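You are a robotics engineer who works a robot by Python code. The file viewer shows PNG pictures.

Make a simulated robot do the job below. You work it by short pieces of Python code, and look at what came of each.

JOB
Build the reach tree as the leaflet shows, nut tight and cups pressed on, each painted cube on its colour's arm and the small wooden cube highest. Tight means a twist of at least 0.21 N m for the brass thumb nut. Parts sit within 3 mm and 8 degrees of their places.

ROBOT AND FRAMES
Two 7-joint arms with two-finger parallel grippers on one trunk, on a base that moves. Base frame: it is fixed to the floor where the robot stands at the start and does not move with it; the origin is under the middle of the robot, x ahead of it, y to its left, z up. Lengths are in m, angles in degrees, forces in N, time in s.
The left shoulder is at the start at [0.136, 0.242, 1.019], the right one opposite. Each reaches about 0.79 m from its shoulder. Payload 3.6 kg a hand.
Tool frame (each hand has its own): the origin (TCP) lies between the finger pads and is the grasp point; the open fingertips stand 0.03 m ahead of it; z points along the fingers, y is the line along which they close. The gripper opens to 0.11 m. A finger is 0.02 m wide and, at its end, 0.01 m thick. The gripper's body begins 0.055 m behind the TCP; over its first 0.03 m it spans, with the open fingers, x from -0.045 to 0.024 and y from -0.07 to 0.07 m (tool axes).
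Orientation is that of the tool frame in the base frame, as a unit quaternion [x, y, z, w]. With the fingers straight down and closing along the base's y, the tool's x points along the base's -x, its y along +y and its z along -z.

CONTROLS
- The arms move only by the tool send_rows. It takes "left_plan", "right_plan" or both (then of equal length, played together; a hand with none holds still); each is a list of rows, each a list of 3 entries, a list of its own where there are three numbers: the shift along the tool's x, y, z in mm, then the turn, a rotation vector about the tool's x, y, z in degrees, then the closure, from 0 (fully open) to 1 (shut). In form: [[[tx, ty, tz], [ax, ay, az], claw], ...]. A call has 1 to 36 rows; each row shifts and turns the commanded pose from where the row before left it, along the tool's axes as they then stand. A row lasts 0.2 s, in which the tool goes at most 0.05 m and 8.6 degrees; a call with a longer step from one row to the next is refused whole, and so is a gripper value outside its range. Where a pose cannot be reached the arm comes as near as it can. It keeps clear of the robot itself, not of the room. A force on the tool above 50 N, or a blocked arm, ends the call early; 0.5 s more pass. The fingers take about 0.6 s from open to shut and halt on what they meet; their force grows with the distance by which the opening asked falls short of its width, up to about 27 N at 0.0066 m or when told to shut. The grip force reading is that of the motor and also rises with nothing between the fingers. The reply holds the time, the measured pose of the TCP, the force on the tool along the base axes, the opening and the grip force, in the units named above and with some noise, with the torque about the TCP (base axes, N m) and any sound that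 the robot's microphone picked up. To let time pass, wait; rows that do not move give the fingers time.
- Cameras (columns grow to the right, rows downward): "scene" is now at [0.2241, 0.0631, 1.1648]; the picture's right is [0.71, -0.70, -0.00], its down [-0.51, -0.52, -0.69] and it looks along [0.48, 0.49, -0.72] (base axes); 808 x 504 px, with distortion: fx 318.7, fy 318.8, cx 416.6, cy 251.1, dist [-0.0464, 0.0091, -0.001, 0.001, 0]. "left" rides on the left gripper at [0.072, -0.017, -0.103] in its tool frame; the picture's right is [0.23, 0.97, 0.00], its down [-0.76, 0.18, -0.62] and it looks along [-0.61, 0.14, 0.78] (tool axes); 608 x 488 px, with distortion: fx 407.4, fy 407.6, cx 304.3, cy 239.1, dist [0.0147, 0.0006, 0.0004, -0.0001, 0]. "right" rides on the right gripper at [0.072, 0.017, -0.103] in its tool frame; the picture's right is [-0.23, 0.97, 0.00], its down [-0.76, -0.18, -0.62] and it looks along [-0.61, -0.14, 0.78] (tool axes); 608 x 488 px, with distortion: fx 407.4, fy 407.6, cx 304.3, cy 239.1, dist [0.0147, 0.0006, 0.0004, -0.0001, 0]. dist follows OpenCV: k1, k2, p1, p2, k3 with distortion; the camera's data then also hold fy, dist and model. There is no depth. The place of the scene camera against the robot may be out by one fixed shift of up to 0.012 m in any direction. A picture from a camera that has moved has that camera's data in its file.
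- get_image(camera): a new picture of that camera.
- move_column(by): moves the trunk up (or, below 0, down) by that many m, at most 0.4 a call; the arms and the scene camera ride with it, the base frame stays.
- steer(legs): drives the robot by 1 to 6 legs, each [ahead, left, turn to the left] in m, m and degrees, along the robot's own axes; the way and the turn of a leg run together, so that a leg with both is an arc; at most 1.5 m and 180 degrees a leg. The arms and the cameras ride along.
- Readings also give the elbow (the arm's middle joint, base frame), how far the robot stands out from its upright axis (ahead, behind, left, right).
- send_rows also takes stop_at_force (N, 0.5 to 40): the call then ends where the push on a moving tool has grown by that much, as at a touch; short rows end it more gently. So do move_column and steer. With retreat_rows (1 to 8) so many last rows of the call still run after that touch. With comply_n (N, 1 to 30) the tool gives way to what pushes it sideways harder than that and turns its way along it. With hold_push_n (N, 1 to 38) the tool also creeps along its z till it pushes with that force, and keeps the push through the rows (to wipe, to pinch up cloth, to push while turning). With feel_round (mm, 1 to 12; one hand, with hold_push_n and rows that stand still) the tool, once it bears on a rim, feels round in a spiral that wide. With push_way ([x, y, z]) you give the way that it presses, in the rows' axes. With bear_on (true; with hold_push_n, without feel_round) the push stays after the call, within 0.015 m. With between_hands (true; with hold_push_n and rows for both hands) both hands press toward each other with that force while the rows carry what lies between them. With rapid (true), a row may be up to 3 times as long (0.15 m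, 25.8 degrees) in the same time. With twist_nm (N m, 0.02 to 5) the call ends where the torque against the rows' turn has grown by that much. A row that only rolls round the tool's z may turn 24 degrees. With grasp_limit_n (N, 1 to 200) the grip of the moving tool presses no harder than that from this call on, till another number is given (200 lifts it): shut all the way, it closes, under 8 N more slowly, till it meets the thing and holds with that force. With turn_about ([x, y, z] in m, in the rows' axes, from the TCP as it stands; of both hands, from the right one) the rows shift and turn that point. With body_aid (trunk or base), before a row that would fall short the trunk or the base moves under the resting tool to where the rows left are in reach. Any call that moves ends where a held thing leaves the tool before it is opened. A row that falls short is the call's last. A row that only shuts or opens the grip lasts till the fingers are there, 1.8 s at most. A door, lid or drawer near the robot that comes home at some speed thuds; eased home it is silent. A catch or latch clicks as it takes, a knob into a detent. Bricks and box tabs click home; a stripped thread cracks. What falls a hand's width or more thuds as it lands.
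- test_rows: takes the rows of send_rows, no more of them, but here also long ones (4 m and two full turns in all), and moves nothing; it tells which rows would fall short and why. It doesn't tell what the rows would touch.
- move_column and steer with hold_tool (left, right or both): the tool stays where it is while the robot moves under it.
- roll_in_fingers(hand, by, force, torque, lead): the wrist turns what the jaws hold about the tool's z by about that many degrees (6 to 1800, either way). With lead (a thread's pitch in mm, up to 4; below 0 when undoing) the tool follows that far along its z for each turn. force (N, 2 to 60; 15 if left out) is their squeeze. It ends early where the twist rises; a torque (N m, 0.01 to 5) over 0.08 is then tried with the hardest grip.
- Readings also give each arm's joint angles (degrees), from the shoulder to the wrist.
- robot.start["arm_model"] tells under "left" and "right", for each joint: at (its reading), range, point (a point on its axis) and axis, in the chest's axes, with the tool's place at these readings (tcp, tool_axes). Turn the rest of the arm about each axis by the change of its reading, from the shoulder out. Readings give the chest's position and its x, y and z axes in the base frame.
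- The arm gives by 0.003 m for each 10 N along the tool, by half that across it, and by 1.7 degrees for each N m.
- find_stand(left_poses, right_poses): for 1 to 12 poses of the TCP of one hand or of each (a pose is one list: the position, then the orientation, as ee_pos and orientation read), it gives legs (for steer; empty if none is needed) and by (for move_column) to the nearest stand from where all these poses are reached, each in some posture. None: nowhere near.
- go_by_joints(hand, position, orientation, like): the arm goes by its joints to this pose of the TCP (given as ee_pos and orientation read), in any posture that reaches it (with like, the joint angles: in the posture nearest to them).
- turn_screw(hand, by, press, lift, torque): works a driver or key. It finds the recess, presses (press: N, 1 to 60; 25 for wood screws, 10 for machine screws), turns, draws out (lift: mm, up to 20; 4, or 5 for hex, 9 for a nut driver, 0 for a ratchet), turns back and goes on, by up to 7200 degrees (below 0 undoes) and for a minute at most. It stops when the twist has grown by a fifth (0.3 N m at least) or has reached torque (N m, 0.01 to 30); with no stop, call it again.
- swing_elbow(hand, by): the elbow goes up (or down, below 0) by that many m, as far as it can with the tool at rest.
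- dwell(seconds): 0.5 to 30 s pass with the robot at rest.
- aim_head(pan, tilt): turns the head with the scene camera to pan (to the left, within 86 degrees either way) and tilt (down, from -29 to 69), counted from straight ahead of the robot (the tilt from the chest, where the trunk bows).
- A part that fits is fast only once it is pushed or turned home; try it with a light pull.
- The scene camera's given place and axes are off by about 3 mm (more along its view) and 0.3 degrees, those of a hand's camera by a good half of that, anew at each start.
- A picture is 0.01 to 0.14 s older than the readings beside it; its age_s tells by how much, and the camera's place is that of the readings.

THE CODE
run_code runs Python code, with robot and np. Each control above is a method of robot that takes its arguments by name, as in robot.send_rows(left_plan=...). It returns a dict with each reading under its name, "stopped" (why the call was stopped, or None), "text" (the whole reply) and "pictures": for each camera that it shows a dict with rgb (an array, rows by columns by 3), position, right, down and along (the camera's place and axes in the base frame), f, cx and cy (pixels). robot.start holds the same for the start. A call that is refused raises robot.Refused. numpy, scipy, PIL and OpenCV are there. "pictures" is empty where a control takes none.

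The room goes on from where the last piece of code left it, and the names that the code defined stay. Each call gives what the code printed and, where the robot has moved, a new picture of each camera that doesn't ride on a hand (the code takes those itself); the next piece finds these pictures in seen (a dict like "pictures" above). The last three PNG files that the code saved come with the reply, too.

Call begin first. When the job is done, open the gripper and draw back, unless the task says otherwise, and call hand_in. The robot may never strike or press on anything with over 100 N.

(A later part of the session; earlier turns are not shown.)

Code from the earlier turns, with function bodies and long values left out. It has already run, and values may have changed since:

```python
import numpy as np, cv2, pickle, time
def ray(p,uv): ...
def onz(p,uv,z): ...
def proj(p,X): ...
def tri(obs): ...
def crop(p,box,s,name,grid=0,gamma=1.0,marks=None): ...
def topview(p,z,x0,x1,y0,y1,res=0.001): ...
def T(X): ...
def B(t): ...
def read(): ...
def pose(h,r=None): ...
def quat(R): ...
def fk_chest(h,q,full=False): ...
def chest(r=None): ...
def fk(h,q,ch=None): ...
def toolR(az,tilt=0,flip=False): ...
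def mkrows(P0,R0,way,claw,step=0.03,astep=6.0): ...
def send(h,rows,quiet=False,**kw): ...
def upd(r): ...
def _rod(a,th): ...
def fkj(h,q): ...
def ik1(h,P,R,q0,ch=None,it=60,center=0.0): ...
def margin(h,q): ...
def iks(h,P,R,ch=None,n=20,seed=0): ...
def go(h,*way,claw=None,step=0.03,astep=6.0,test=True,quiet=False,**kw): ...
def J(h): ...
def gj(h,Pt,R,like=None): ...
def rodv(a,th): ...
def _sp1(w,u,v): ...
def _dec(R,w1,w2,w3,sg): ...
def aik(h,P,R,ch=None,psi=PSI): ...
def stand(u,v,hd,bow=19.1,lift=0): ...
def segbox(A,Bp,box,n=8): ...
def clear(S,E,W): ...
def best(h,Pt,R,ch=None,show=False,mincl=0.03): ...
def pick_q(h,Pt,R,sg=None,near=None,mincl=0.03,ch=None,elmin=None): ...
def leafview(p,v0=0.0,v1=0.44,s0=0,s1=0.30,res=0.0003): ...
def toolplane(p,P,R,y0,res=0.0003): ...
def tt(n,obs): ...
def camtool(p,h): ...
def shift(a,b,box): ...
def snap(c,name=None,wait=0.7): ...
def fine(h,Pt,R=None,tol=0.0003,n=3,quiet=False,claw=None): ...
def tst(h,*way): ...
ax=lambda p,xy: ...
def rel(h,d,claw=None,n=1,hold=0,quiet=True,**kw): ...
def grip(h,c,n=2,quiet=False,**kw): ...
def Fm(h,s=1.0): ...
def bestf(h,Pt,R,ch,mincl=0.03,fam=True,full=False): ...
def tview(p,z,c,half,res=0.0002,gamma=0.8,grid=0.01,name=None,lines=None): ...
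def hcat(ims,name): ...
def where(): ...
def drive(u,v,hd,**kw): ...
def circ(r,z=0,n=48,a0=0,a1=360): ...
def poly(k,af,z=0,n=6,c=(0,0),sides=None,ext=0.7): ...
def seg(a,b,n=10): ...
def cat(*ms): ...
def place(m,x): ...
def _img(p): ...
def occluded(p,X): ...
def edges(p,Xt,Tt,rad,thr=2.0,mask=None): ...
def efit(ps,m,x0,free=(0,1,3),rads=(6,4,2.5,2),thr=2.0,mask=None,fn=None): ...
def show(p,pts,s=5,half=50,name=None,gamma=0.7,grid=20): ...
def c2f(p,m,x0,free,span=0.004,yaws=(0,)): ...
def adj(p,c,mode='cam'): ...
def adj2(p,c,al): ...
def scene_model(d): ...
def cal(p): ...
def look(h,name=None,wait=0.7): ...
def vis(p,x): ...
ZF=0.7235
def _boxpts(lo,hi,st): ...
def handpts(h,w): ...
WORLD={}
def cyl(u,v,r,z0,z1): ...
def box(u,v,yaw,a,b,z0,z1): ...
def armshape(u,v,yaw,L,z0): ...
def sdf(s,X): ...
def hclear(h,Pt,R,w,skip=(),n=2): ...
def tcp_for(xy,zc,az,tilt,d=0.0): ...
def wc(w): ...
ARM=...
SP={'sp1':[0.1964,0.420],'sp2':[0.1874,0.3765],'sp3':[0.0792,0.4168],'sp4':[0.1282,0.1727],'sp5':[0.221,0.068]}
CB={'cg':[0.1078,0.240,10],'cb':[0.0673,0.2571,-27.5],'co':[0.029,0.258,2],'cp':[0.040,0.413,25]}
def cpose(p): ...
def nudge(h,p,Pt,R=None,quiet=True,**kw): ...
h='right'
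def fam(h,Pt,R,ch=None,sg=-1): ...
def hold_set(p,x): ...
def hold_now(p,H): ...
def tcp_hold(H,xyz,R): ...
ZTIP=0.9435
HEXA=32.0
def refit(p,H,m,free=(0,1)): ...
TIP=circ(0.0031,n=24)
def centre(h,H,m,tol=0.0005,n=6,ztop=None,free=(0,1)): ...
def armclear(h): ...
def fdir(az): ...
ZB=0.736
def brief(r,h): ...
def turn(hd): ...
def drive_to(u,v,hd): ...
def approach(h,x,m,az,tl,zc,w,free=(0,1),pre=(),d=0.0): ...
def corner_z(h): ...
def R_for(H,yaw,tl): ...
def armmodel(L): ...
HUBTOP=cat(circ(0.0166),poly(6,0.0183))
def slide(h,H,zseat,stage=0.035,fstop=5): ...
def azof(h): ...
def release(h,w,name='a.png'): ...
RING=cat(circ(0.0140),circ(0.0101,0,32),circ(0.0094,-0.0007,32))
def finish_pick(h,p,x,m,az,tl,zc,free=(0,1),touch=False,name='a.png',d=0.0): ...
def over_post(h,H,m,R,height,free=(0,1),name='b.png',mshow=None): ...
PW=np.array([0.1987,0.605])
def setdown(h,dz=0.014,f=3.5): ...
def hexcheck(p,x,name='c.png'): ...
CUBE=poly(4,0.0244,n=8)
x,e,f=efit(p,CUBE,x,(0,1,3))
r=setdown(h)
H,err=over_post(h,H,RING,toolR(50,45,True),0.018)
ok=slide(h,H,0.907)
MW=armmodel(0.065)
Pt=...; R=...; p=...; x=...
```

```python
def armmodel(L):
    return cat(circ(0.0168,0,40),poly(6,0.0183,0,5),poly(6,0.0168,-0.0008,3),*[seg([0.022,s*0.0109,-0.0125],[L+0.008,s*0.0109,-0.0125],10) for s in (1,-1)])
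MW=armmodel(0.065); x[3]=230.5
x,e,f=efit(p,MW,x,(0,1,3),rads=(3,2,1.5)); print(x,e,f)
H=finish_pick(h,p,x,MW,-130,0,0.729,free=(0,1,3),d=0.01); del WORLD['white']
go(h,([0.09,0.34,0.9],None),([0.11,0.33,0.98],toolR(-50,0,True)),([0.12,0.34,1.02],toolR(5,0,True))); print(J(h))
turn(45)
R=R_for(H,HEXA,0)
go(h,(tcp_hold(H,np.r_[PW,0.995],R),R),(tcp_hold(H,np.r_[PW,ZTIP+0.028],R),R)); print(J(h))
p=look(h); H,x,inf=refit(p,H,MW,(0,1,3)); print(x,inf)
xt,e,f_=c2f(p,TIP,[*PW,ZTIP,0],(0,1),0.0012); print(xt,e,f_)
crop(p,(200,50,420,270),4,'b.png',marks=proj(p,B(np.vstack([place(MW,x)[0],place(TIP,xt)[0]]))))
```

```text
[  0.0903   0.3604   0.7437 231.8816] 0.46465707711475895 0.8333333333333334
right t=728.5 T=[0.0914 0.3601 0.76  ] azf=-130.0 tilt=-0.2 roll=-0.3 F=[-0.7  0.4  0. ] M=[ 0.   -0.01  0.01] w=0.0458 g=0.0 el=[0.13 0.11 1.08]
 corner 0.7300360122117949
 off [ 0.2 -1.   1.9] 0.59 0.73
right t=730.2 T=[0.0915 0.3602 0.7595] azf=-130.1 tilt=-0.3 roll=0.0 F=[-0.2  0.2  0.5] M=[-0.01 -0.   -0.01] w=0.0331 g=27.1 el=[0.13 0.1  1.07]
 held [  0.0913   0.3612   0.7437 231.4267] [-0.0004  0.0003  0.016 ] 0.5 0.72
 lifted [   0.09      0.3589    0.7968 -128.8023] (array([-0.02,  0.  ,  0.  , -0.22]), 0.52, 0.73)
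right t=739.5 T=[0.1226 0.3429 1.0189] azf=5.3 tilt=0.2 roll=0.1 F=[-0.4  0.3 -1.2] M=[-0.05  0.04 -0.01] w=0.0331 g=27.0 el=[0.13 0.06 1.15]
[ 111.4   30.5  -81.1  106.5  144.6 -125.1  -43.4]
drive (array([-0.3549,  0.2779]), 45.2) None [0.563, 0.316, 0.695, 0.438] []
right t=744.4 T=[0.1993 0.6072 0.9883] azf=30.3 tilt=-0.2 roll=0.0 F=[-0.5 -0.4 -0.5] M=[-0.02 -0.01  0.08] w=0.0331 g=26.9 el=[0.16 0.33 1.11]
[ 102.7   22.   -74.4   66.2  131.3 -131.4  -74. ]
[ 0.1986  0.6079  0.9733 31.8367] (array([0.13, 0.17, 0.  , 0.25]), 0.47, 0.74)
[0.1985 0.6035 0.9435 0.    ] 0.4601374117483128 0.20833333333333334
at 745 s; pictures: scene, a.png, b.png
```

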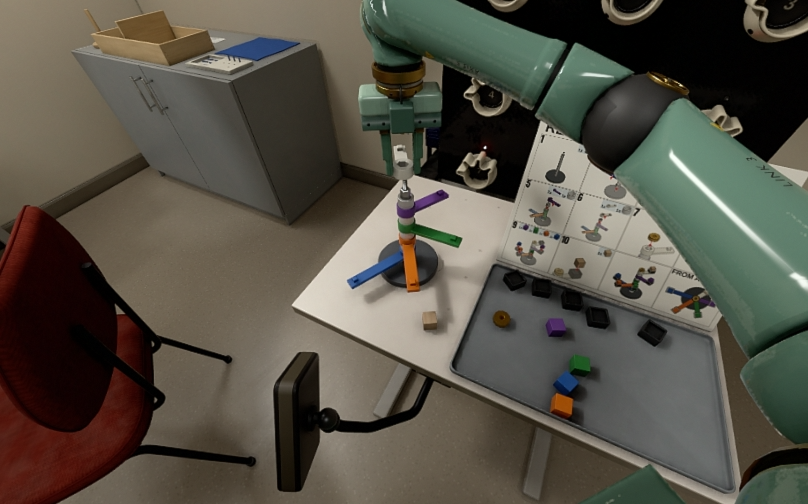

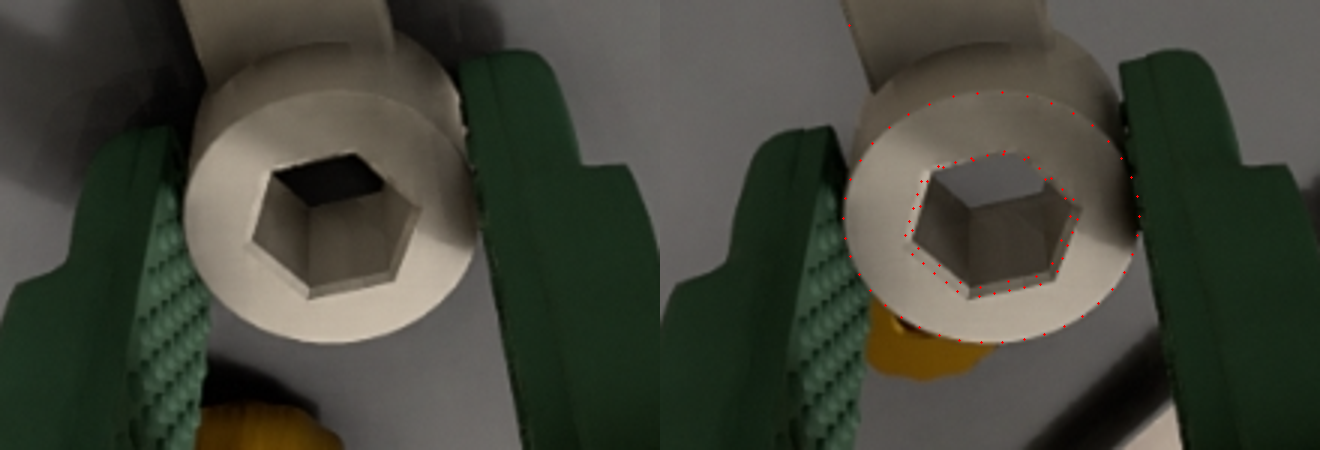

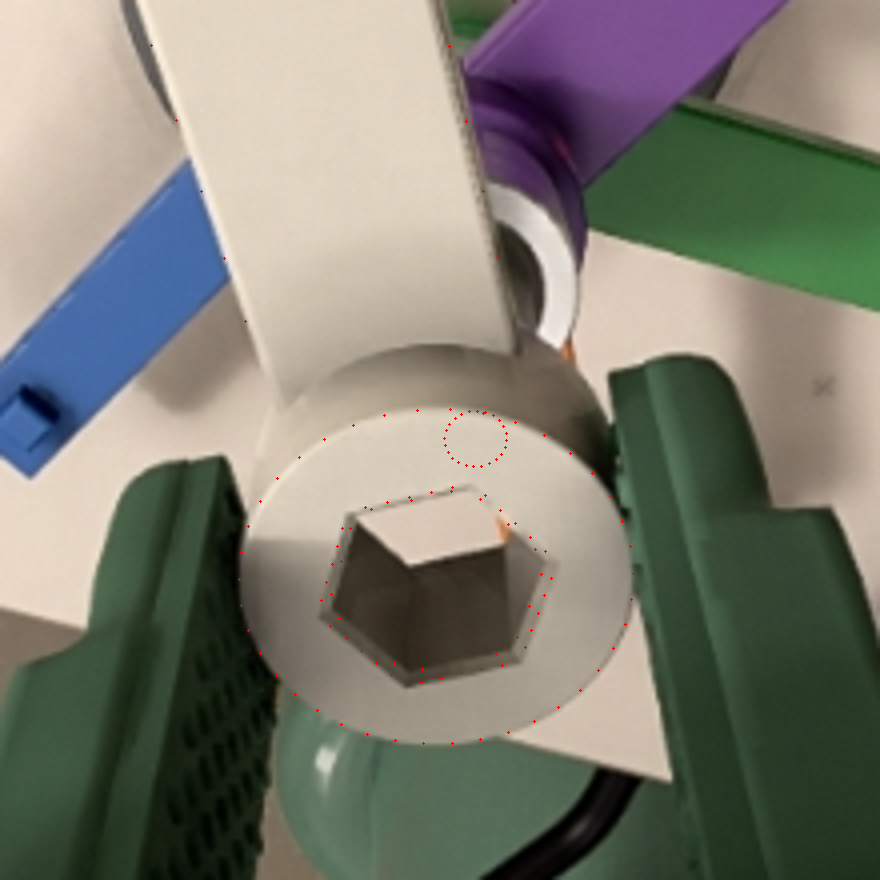

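```python
nudge(h,p,tcp_hold(H,np.r_[PW,ZTIP+0.026],R),R); p=look(h); print(hold_now(p,H))
nudge(h,p,tcp_hold(H,np.r_[PW,ZTIP+0.0035],R),R,step=0.004,stop_at_force=4,quiet=False)
H,p,x,xt=centre(h,H,MW,ztop=ZTIP+0.003,free=(0,1,3),n=5)
show(p,np.vstack([place(HUBTOP,x)[0],place(TIP,xt)[0]]),7,60,'b.png')
```

```text
[ 0.1997  0.6035  0.9683 32.582 ]
right t=748.2 T=[0.1979 0.6049 0.9631] azf=30.5 tilt=-0.3 roll=-0.0 F=[0.3 0.5 0.5] M=[0.04 0.03 0.02] w=0.0331 g=27.1 el=[0.16 0.32 1.1 ]
 top [ 0.1983  0.6051  0.9472 32.1716] err mm [-0.67 -0.52] 0.13 1.0 (array([-0.13, -0.05,  0.  ,  0.12]), 0.71, 0.69)
 top [ 0.1981  0.6045  0.9464 32.0147] err mm [-0.71  0.38] 0.12 1.0 (array([ 0.03,  0.04,  0.  , -0.03]), 0.65, 0.7)
 top [ 0.1978  0.604   0.9476 32.1385] err mm [-0.57 -0.43] 0.17 1.0 (array([-0.03, -0.04,  0.  ,  0.03]), 0.73, 0.72)
 top [ 0.1977  0.6044  0.9466 32.1427] err mm [ 0.09 -0.39] 0.14 1.0 (array([ 0.01, -0.01,  0.  , -0.01]), 0.78, 0.72)
at 752 s; pictures: scene, b.png
```

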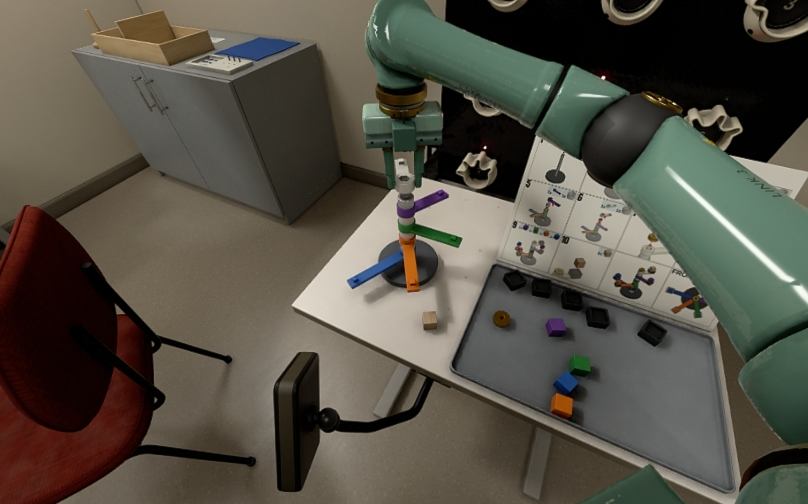

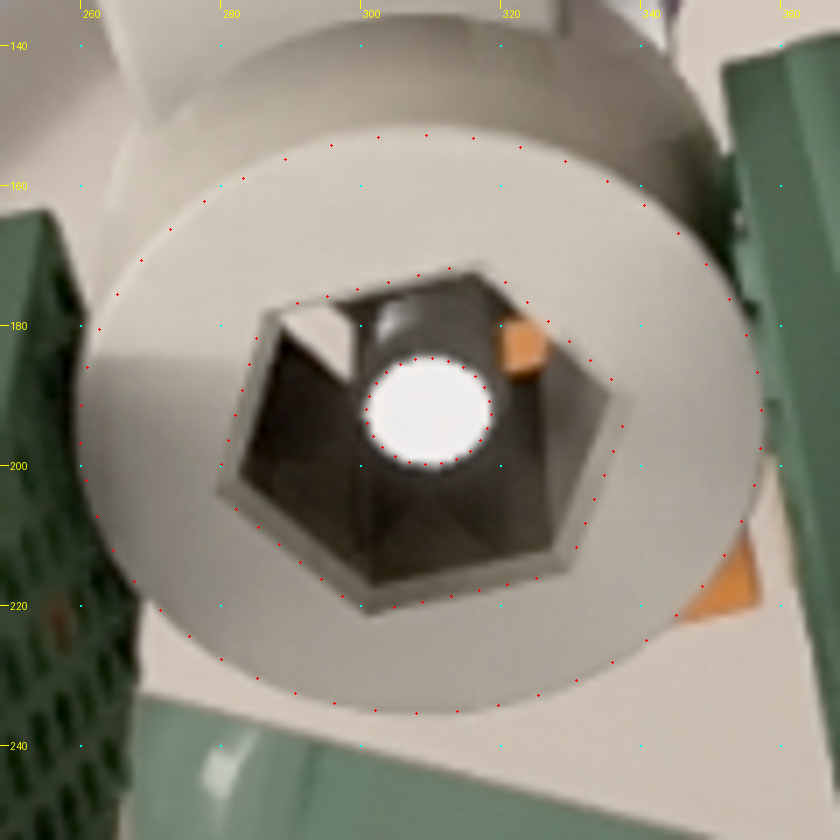

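```python
rel(h,[0,0,-0.010],n=10,stop_at_force=4,quiet=False)
ok=slide(h,H,0.927); print(ok)
p=look(h); H2,x,inf=refit(p,H,MW,(0,1,3)); print(x,inf)
show(p,place(HUBTOP,x)[0],6,70,'b.png')
```

```text
right t=753.6 T=[0.1966 0.6036 0.9585] azf=30.5 tilt=-0.3 roll=-0.0 F=[0.8 0.1 0.4] M=[ 0.   -0.01  0.  ] w=0.0331 g=27.3 el=[0.17 0.32 1.09] | stopped in row 7 (right hand): the force on the tool changed by as much as was asked
 z 0.9424 F [ 1.3 -0.3  1.1] xy [0.1964 0.6031] el [0.17 0.32 1.09] 0.147
 z 0.9411 F [ 3.3  0.  -1. ] xy [0.1965 0.6042] el [0.17 0.32 1.09] 0.147
 z 0.9344 F [ 1.8 -0.2  0.6] xy [0.1975 0.6033] el [0.17 0.32 1.09] 0.145
 z 0.9264 F [-0.6 -1.8 -0.2] xy [0.198  0.6044] el [0.17 0.32 1.08] 0.144
 z 0.9262 F [-1.6  0.   1.3] xy [0.1983 0.6042] el [0.16 0.32 1.08] 0.143
True
[ 0.1985  0.6051  0.9271 32.2522] (array([0.05, 0.09, 0.  , 0.06]), 0.6, 0.73)
at 765 s; pictures: scene, b.png
```

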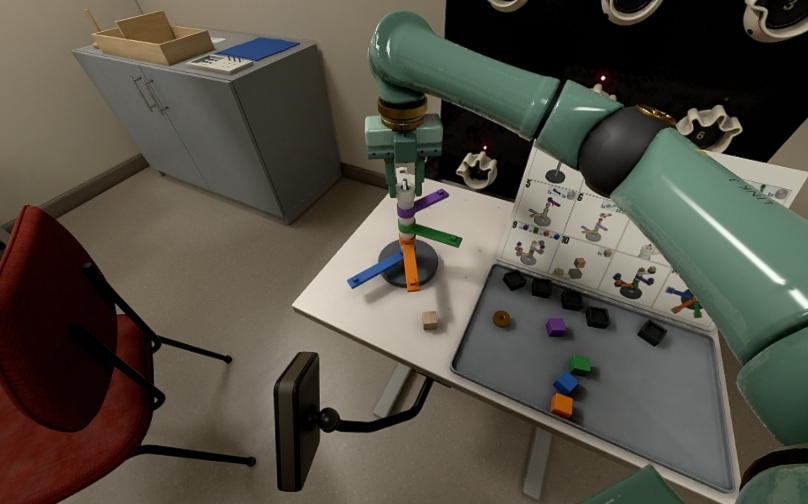

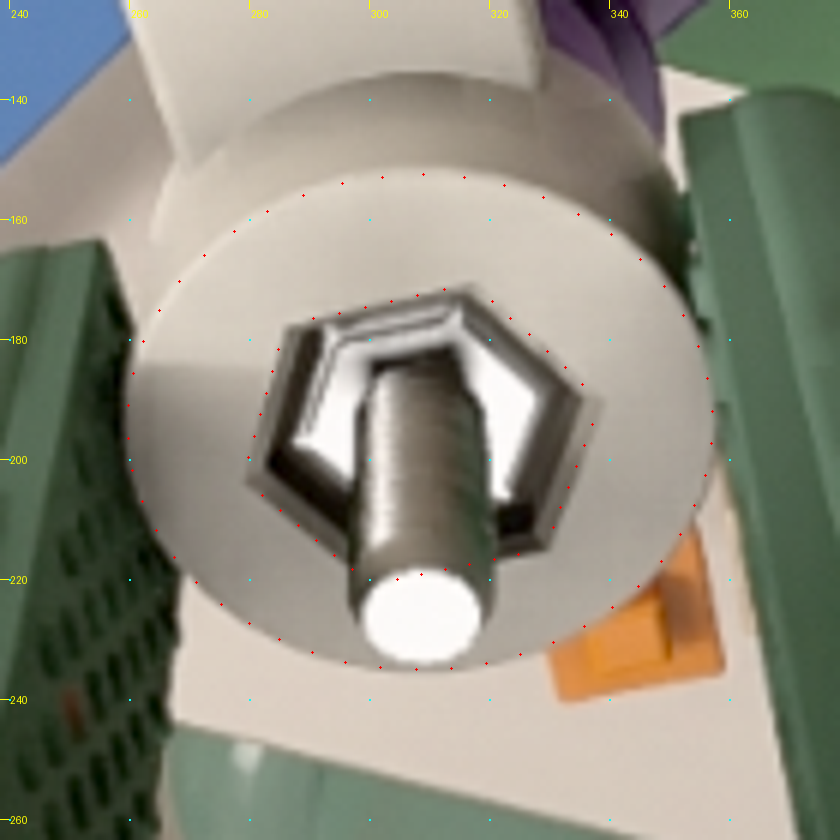

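```python
grip(h,wc(0.05),quiet=True); rel(h,[0,0,0.05],n=4,quiet=False)
WORLD['twhite']=armshape(*PW,32,0.065,0.907)
p=look(h); crop(p,(100,0,520,300),2.5,'a.png')
go(h,([0.15,0.55,1.03],toolR(45,20,True)),([0.12,0.50,1.01],toolR(52,60,True)),([0.10,0.47,0.93],toolR(52,80,True))); print(J(h))
p=look(h); crop(p,(150,0,470,300),3.5,'b.png')
go(h,([0.12,0.50,1.01],toolR(52,45,True)),([0.12,0.50,1.02],toolR(50,0,True)))
turn(22)
go(h,([0.14,0.37,0.92],toolR(30,20,True)),([0.14,0.375,0.80],toolR(30,30,True))); N1=look(h)
go(h,([0.1425,0.3835,0.79],toolR(60,0,True))); N2=look(h)
hcat([show(p,np.array([[0.1425,0.3835,0.736]]),6,55,grid=10) for p in (N1,N2)],'c.png')
```

```text
right t=766.9 T=[0.198  0.6044 0.9921] azf=30.5 tilt=0.1 roll=-0.1 F=[ 0.  -0.2 -0.2] M=[-0.03 -0.01  0.03] w=0.0501 g=0.0 el=[0.16 0.32 1.12]
Traceback (most recent call last):
  File "code102", line 5, in <module>
    go(h,([0.15,0.55,1.03],toolR(45,20,True)),([0.12,0.50,1.01],toolR(52,60,True)),([0.10,0.47,0.93],toolR(52,80,True))); print(J(h))
    ~~^^^^^^^^^^^^^^^^^^^^^^^^^^^^^^^^^^^^^^^^^^^^^^^^^^^^^^^^^^^^^^^^^^^^^^^^^^^^^^^^^^^^^^^^^^^^^^^^^^^^^^^^^^^^^^^^^^
RuntimeError: right hand would fall short: row 7, 8, 9 (row 7: joint 4 at its end (1 is at the shoulder); short by 0.006 m and 3.0 degrees; the last pose is in reach with the trunk moved by 0.05 m; with body_aid the robot looks for a place from which the rows are in reach)
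at 768 s; pictures: scene, a.png
```

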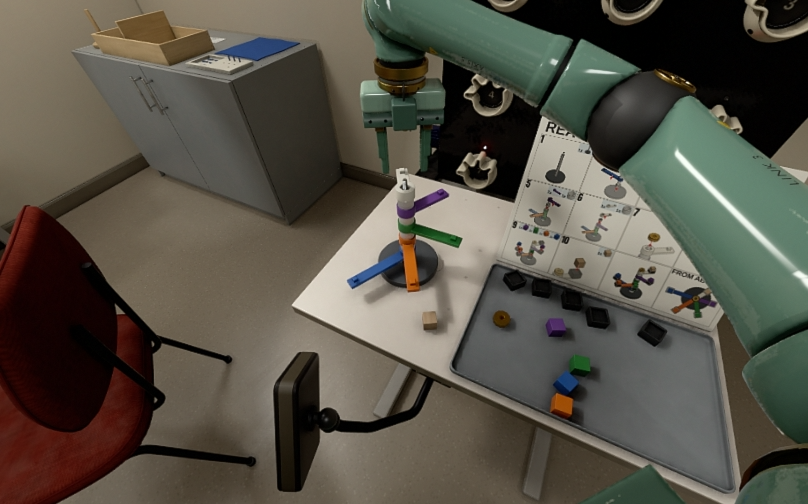

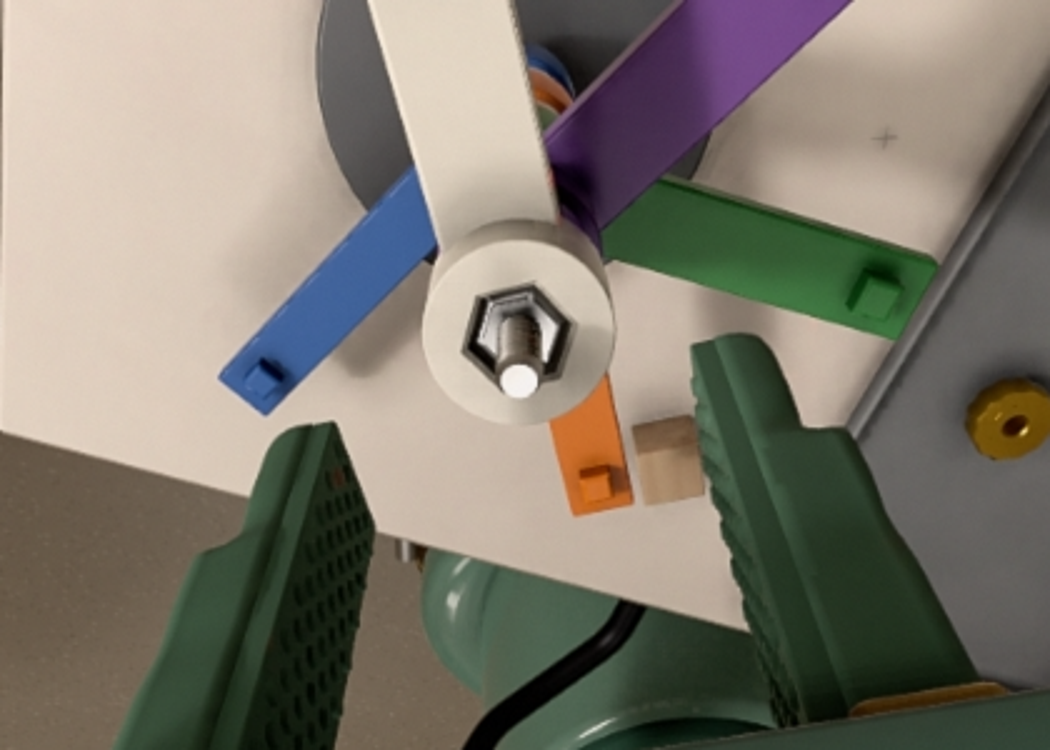

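```python
go(h,([0.18,0.58,1.02],None),([0.12,0.50,1.02],toolR(50,0,True)))
turn(22)
go(h,([0.14,0.37,0.92],toolR(30,20,True)),([0.14,0.375,0.80],toolR(30,35,True))); N1=look(h)
go(h,([0.1425,0.3835,0.79],toolR(20,0,True))); N2=look(h)
hcat([show(p,np.array([[0.1425,0.3835,0.736]]),7,55,grid=10) for p in (N1,N2)],'c.png')
```

```text
right t=769.2 T=[0.1197 0.4969 1.018 ] azf=50.5 tilt=-0.1 roll=0.1 F=[-0.2  0.8 -1. ] M=[-0.01 -0.03 -0.01] w=0.0501 g=0.1 el=[0.19 0.23 1.13]
drive (array([-0.3519,  0.2792]), 21.799999999999997) None [0.593, 0.319, 0.695, 0.494] []
right t=774.8 T=[0.1389 0.3747 0.8014] azf=30.3 tilt=35.0 roll=-0.1 F=[-0.3  0.   0.3] M=[ 0.05 -0.01  0.  ] w=0.0501 g=0.1 el=[0.08 0.03 0.94]
right t=777.3 T=[0.1427 0.383  0.7891] azf=19.6 tilt=0.2 roll=0.2 F=[0.  0.1 0.3] M=[ 0.01 -0.02  0.02] w=0.0501 g=0.1 el=[0.11 0.09 0.97]
at 778 s; pictures: scene, c.png
```

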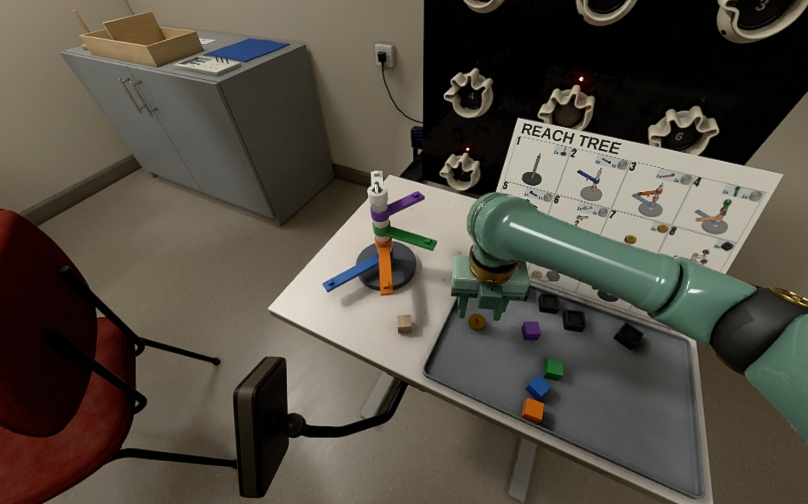

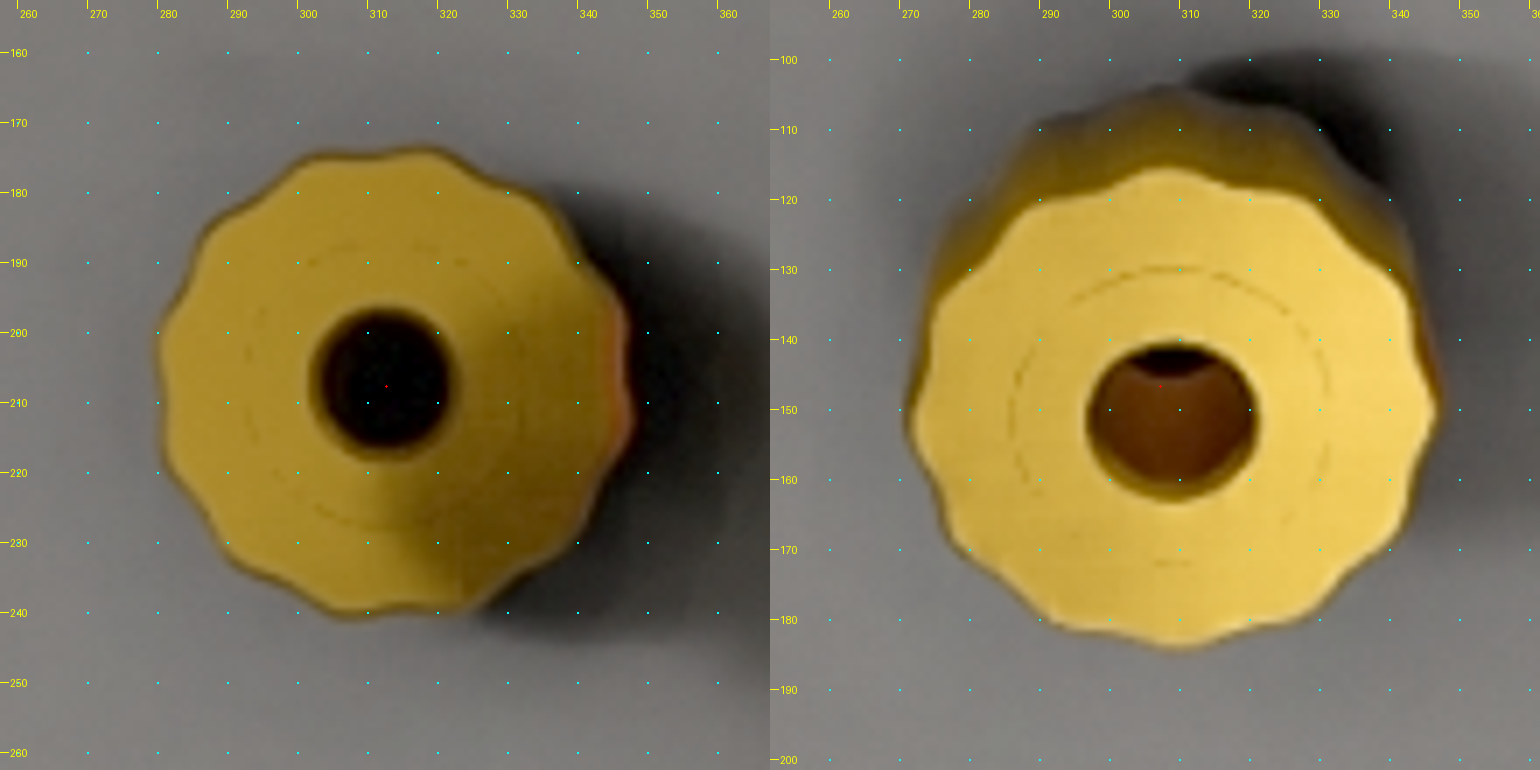

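```python
c=tt('nut top',[(N1,(312.5,207.3)),(N2,(309,151.5))])
def lobes(r0=0.0151,a=0.00045,n=96,z=0):
    t=np.linspace(0,2*np.pi,n,endpoint=False); r=r0+a*np.cos(12*t); P=np.c_[r*np.cos(t),r*np.sin(t),np.full(n,z)]
    Tn=np.roll(P,-1,0)-np.roll(P,1,0); return P,Tn/np.linalg.norm(Tn,axis=1)[:,None]
NUT=cat(lobes(),circ(0.0049,0,32))
res=[efit([N1,N2],NUT,[*c,yw,1],(0,1,2,3,4),rads=(3,2,1.5)) for yw in (0,10,20)]
for r_ in res: print(r_)
x=max(res,key=lambda r_:r_[2])[0]; XN=x.copy()
hcat([show(p,np.vstack([place(NUT,x)[0],place(lobes(z=-0.012),x)[0]]),7,55,grid=10) for p in (N1,N2)],'c.png')
```

```text
nut top [0.1429 0.383  0.7412] [array([ 0.2, -0. ]), array([-0.3,  0.1])]
(array([0.1429, 0.383 , 0.7415, 6.2037, 0.982 ]), 0.7538261908033667, 0.7890625)
(array([0.1429, 0.3829, 0.7414, 8.6815, 0.9752]), 0.4903122989672885, 0.84765625)
(array([ 0.1429,  0.3829,  0.7413, 15.059 ,  0.9987]), 0.5483897055659921, 0.6875)
at 778 s; pictures: c.png
```

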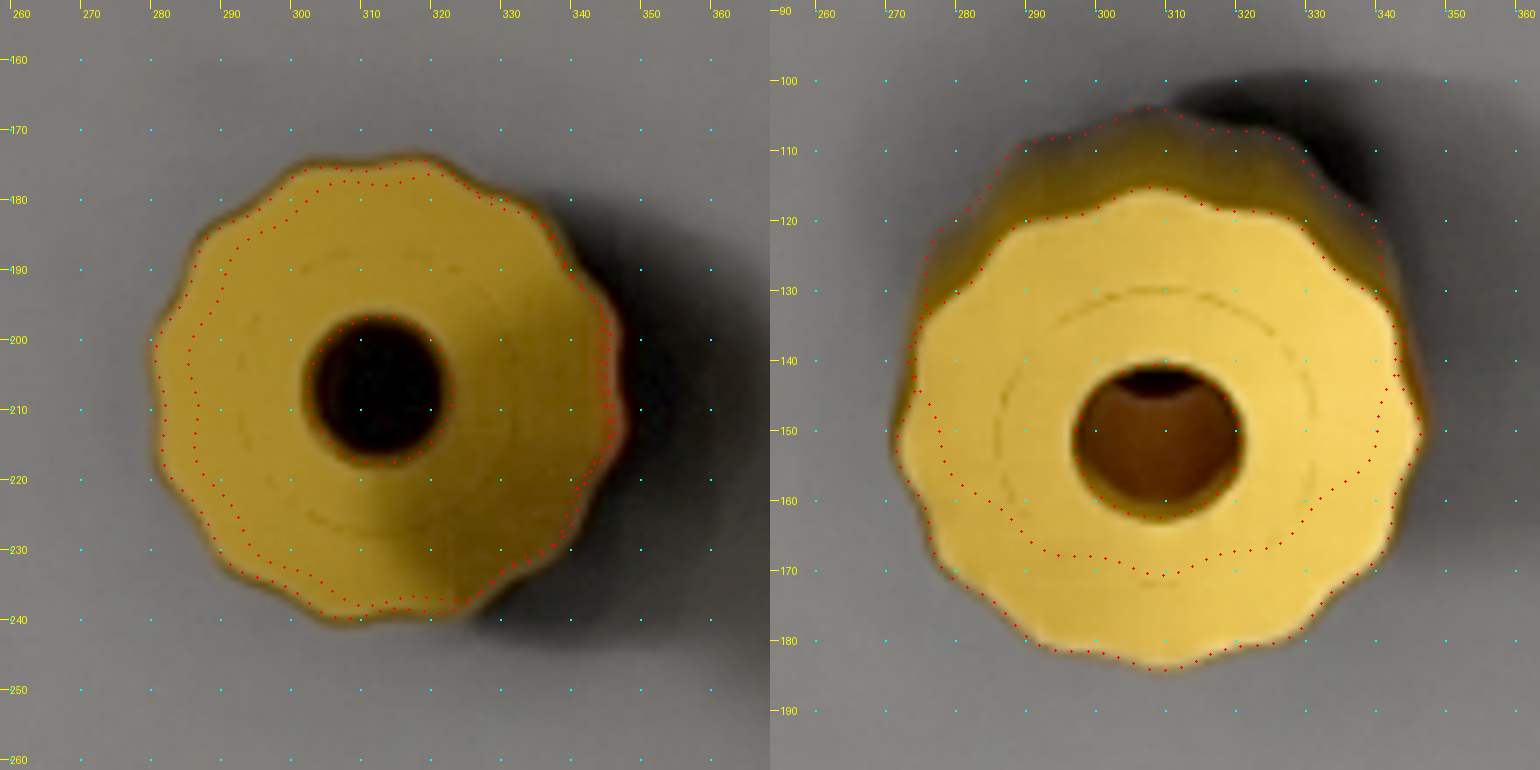

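```python
NUT=cat(lobes(0.01475),circ(0.0048,0,32)); x=XN[:4].copy()
p=N2; Pt,R=tcp_for(x,0.7285,23.7,0,0.01)
nudge(h,p,Pt+[0,0,0.012],R); grip(h,wc(0.042),quiet=True); p=look(h)
nudge(h,p,Pt,R,step=0.003,stop_at_force=4,quiet=False)
for i in range(6):
    p=look(h); x,e,f=efit(p,NUT,x,(0,1,3),rads=(4,2.5,1.5)); off=cpose(p)[0]-tcp_for(x,0.7285,23.7,0,0.01)[0]; print(x,np.round(off*1e3,2),round(e,2),round(f,2))
    if abs(off@fdir(23.7))<0.0003 and np.linalg.norm(off[:2])<0.0009 and abs(off[2])<0.0012: break
    rel(h,-0.8*off)
grip(h,1.0)
pg=look(h); x,e,f=efit(pg,NUT,x,(0,1,3),rads=(4,2.5,1.5)); H=hold_set(pg,x); print(x,H['o'],e,f)
print(efit(pg,NUT,x,(0,1,2,3),rads=(2,1.5)))
rel(h,[0,0,0.012],n=3); rel(h,[0,0,0.04],n=4)
p=look(h); H,x,inf=refit(p,H,NUT,(0,1,3)); print(x,inf,H['o']); del WORLD['nut']
hcat([show(pg,place(NUT,hold_now(pg,H))[0],5,65),show(p,place(NUT,x)[0],5,65)],'a.png')
```

```text
right t=781.7 T=[0.1428 0.3814 0.7577] azf=23.7 tilt=-0.0 roll=0.4 F=[-0.5  0.   0.8] M=[ 0.   -0.02 -0.06] w=0.0421 g=0.1 el=[0.1  0.1  0.95]
[0.1431 0.3828 0.7414 8.72  ] [-0.02 -0.75  0.19] 0.49 0.99
[0.1427 0.3825 0.7414 8.904 ] [-0.25  0.33 -0.63] 0.55 1.0
right t=784.3 T=[0.1419 0.383  0.7569] azf=23.7 tilt=-0.1 roll=0.2 F=[ 0.4 -0.2  0.7] M=[-0.01 -0.05  0.01] w=0.0313 g=26.7 el=[0.1  0.1  0.95]
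[0.143  0.3826 0.7414 8.9155] [0.0006 0.0005 0.0168] 0.5432273767634945 0.859375
(array([0.1429, 0.3826, 0.7412, 8.8917]), 0.5153388434678289, 0.859375)
[0.1444 0.3832 0.7943 8.6772] (array([-0.06, -0.06,  0.  , -0.22]), 0.55, 0.85) [0.0005 0.0005 0.0168]
at 788 s; pictures: scene, a.png
```

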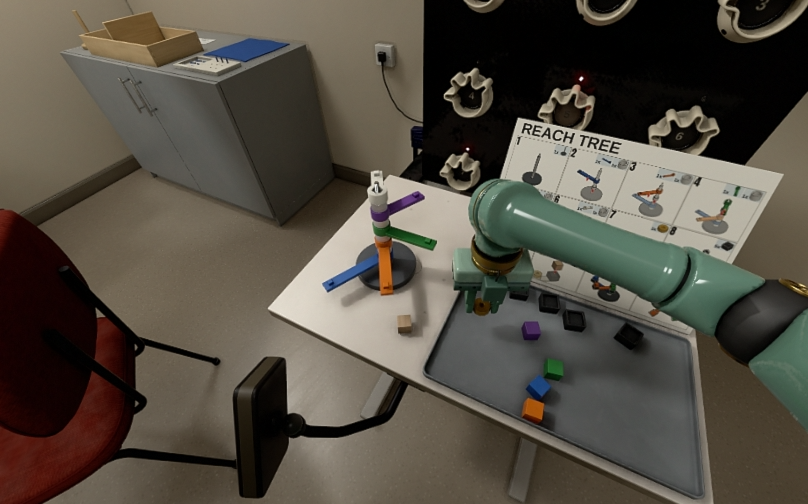

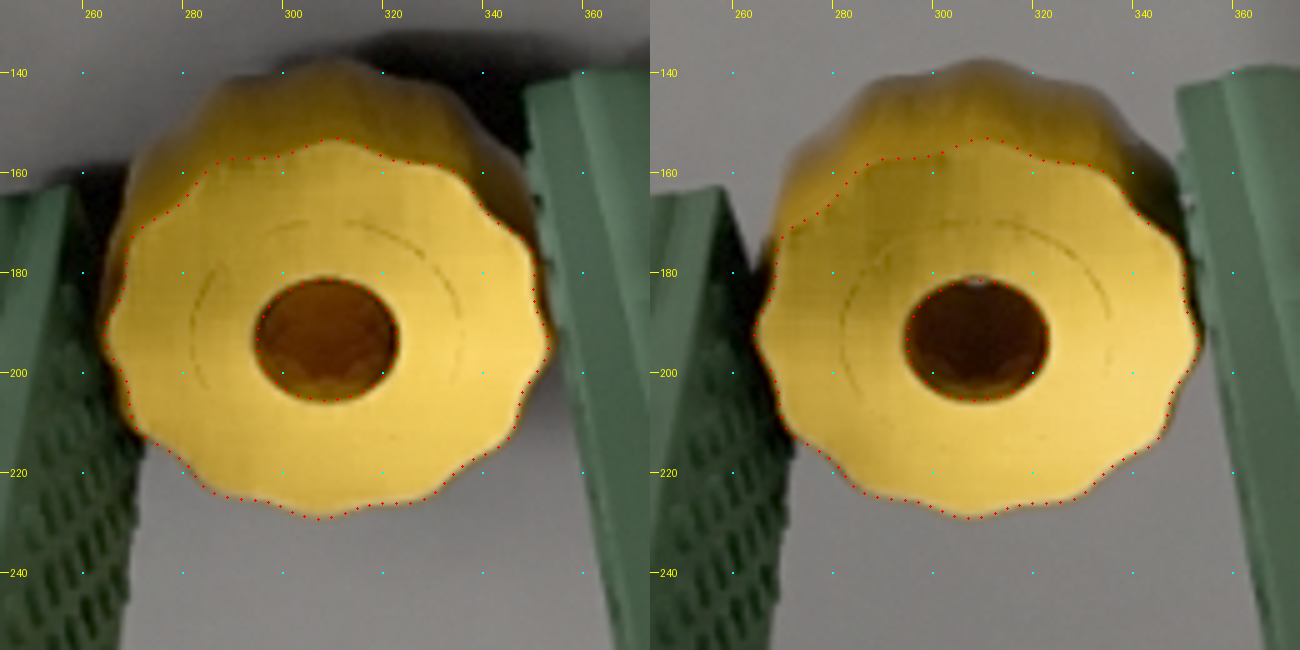

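```python
go(h,([0.14,0.38,0.9],None),([0.14,0.38,1.03],toolR(25,0,True))); print(J(h))
turn(45)
r=upd(robot.swing_elbow(hand='right',by=0.08)); brief(r,h)
R=toolR(110,0,True)
go(h,(tcp_hold(H,np.r_[PW,0.995],toolR(70,0,True)),toolR(70,0,True)),(tcp_hold(H,np.r_[PW,0.985],R),R)); print(J(h))
p=look(h); H,x,inf=refit(p,H,NUT,(0,1,3)); print(x,inf)
nudge(h,p,tcp_hold(H,np.r_[PW,ZTIP+0.018+0.005],R),R,step=0.004,stop_at_force=4,quiet=False)
p=look(h); H,x,inf=refit(p,H,NUT,(0,1,3)); print(x,inf)
def notnut(xn):
    def f(p,uv):
        P=np.vstack([place(circ(0.0162,z),xn)[0] for z in (0,-0.012)]); hull=cv2.convexHull(proj(p,B(P)).astype(np.float32))
        return np.array([cv2.pointPolygonTest(hull,(float(a),float(b)),True)<-2 for a,b in uv])
    return f
xh,e,f=efit(p,MW,[*PW,0.927,32],(0,1,3),rads=(5,3,2),mask=notnut(x)); print(xh,e,f,'err',(xh-x)[:2]*1e3)
crop(p,(200,60,450,260),5,'a.png',marks=proj(p,B(np.vstack([place(NUT,x)[0],place(MW,xh)[0]]))))
S=snap('scene',wait=0); c=proj(S,B(x[:3])); crop(S,(c[0]-40,c[1]-30,c[0]+40,c[1]+40),9,'b.png')
```

```text
right t=790.2 T=[0.1384 0.3805 1.0295] azf=25.2 tilt=0.1 roll=0.2 F=[-0.8 -0.8 -0.5] M=[0.   0.01 0.02] w=0.0313 g=26.8 el=[0.14 0.1  1.15]
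[ 109.5   25.7  -77.8   98.1  145.8 -131.2  -61.4]
drive (array([-0.3561,  0.2789]), 45.7) None [0.598, 0.317, 0.695, 0.419] []
right t=794.4 T=[0.0586 0.5691 1.0293] azf=48.7 tilt=0.0 roll=-0.3 F=[ 0.3 -0.8 -0.6] M=[-0.01  0.03  0.02] w=0.0313 g=26.8 el=[0.15 0.29 1.23]
right t=797.2 T=[0.1977 0.6029 1.0001] azf=109.6 tilt=-0.2 roll=-0.2 F=[ 0.6 -0.5 -0.5] M=[-0.    0.01  0.  ] w=0.0313 g=27.3 el=[0.17 0.32 1.14]
[ 110.8   24.4  -85.7   68.   136.8 -123.8 -156.9]
[ 0.1977  0.605   0.9848 95.4925] (array([-0.07, -0.18,  0.  ,  0.4 ]), 0.78, 0.73)
right t=799.4 T=[0.1984 0.6031 0.9833] azf=110.0 tilt=0.3 roll=0.2 F=[ 1.7 -0.2 -1.4] M=[ 0.03 -0.01 -0.02] w=0.0313 g=27.4 el=[0.17 0.32 1.13]
[ 0.1985  0.6044  0.9664 95.1229] (array([ 0.02, -0.06,  0.  , -0.24]), 0.86, 0.62)
[ 0.1987  0.6045  0.927  32.6944] 0.5477896060349666 0.42592592592592593 err [0.1796 0.0791]
at 800 s; pictures: scene, a.png, b.png
```

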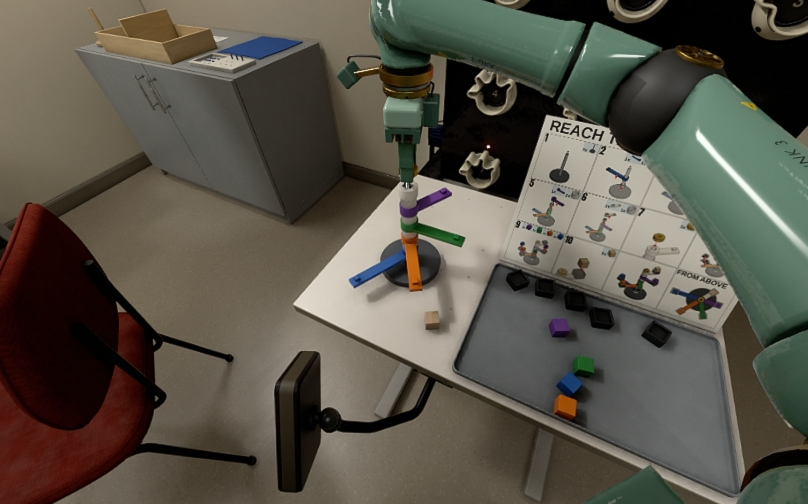

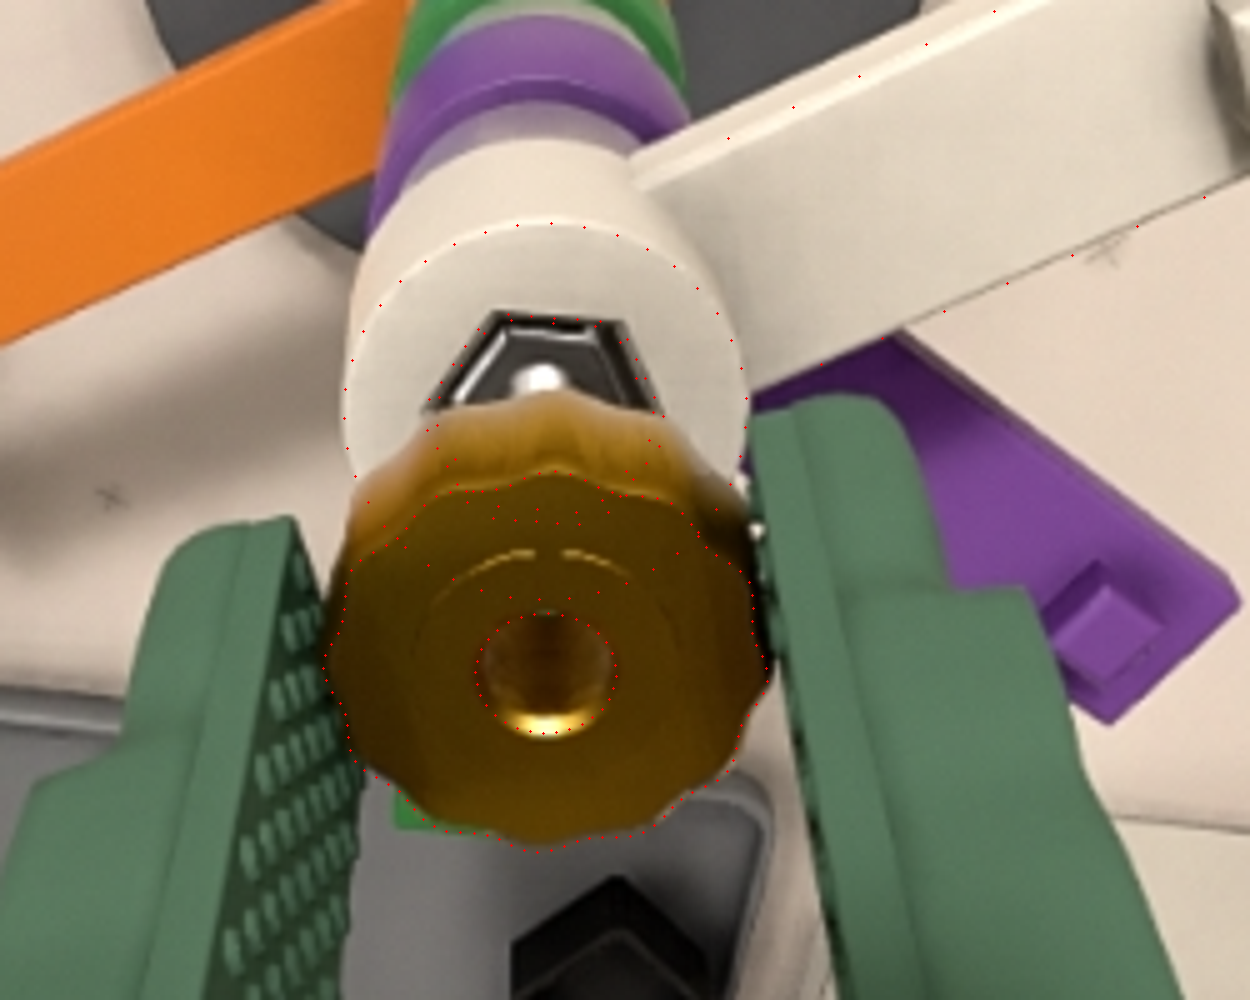

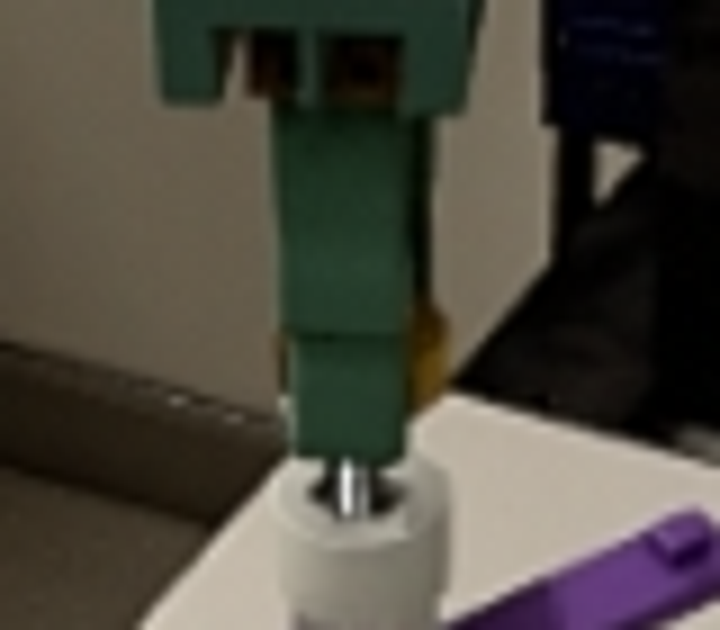

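```python
def nutstate(name=None,quiet=False):
    global H
    F=Fm(h,0.7); p=look(h,wait=0); H2,x,inf=refit(p,H,NUT,(0,1))
    xh,e,f=efit(p,MW,[*PW,0.927,32],(0,1),rads=(5,3,2),mask=notnut(x))
    print('nut',x,'hub',xh[:2],round(f,2),'err',np.round((xh-x)[:2]*1e3,2),'F',np.round(F,1),inf,'tcp',T(pose(h)[0]),'q7',J(h)[6])
    if name: crop(p,(200,60,450,260),4,name,marks=proj(p,B(np.vstack([place(NUT,x)[0],place(MW,xh)[0]]))))
    return p,x,xh,F
r=rel(h,[0,0,-0.012],n=15,stop_at_force=3.5,quiet=False)
p,x,xh,F=nutstate('a.png')
```

```text
right t=803.4 T=[0.1986 0.6033 0.9714] azf=110.1 tilt=0.4 roll=0.2 F=[-2.7  0.6  0.4] M=[ 0.06  0.06 -0.01] w=0.0313 g=27.0 el=[0.17 0.31 1.13]
nut [ 0.1989  0.605   0.9548 95.1658] hub [0.1984 0.6046] 0.25 err [-0.48 -0.38] F [-2.2  1.6  0.3] (array([ 0.03, -0.  ,  0.  ,  0.  ]), 0.79, 0.59) tcp [0.1986 0.6033 0.9714] q7 -159.5
at 804 s; pictures: scene, a.png
```

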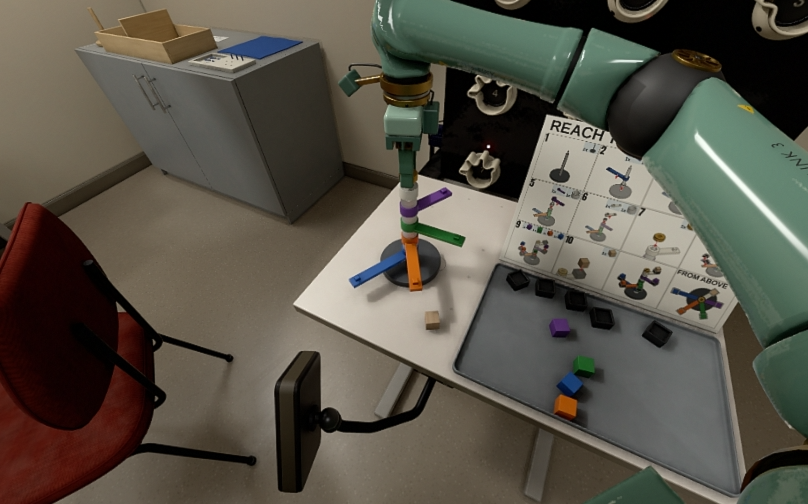

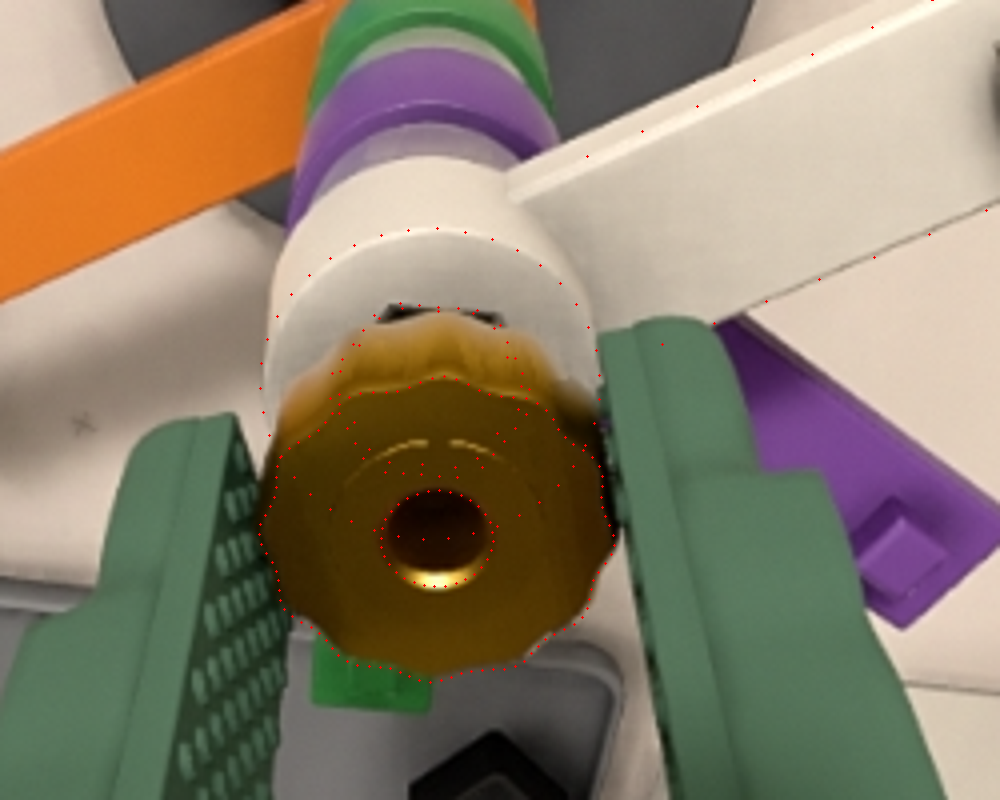

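```python
import inspect
p,x,xh,F=nutstate('a.png')
print(J(h)); r=robot.dwell(seconds=0.5); print(r['text'])
from PIL import Image
Image.fromarray(p['rgb']).save('b.png')
```

```text
nut [ 0.1989  0.605   0.9548 95.1666] hub [0.1984 0.6045] 0.26 err [-0.47 -0.43] F [-2.   1.3  0.1] (array([0.03, 0.  , 0.  , 0.  ]), 0.83, 0.59) tcp [0.1986 0.6033 0.9714] q7 -159.5
[ 107.8   25.6  -86.    70.1  132.1 -118.9 -159.5]
t: 805.3
left_ee_pos: [-0.4815, 0.5308, 1.171]
left_orientation: [0.533, 0.841, 0.048, -0.074]
left_wrist_force: [0.5, 0.7, 0.0]
left_mean force: [0.0, -0.24, -0.2]
left_ft_torque: [-0.04, -0.02, 0.02]
left_gripper_width: 0.055
left_finger_force: 0.1
left_joint angles: [150.9, 9.7, 73.5, 93.6, 18.8, 106.0, -100.0]
left_elbow: [-0.1803, 0.4888, 1.3275]
right_ee_pos: [0.389, 0.6267, 0.9714]
right_orientation: [0.382, 0.924, 0.003, -0.003]
right_wrist_force: [-2.4, -0.2, 1.3]
right_mean force: [-2.46, 0.5, -0.09]
right_ft_torque: [-0.02, 0.05, 0.0]
right_gripper_width: 0.0313
right_finger_force: 27.1
right_joint angles: [107.8, 25.6, -86.0, 70.1, 132.1, -118.9, -159.5]
right_elbow: [0.4863, 0.3515, 1.1259]
trunk travel left (down, up): [-0.218, 0.545]
robot x, y, heading: [0.0234, 0.0984, 70.6]
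stands out: [0.691, 0.317, 0.695, 0.418]
chest position: [0.0516, 0.1768, 1.1048]
chest axes: [[0.3247, 0.9172, -0.2307], [-0.9427, 0.3337, -0.0004], [0.0766, 0.2176, 0.973]]
head pan, tilt: [-19.9, 48.0]
at 805 s; pictures: scene, a.png, b.png
```

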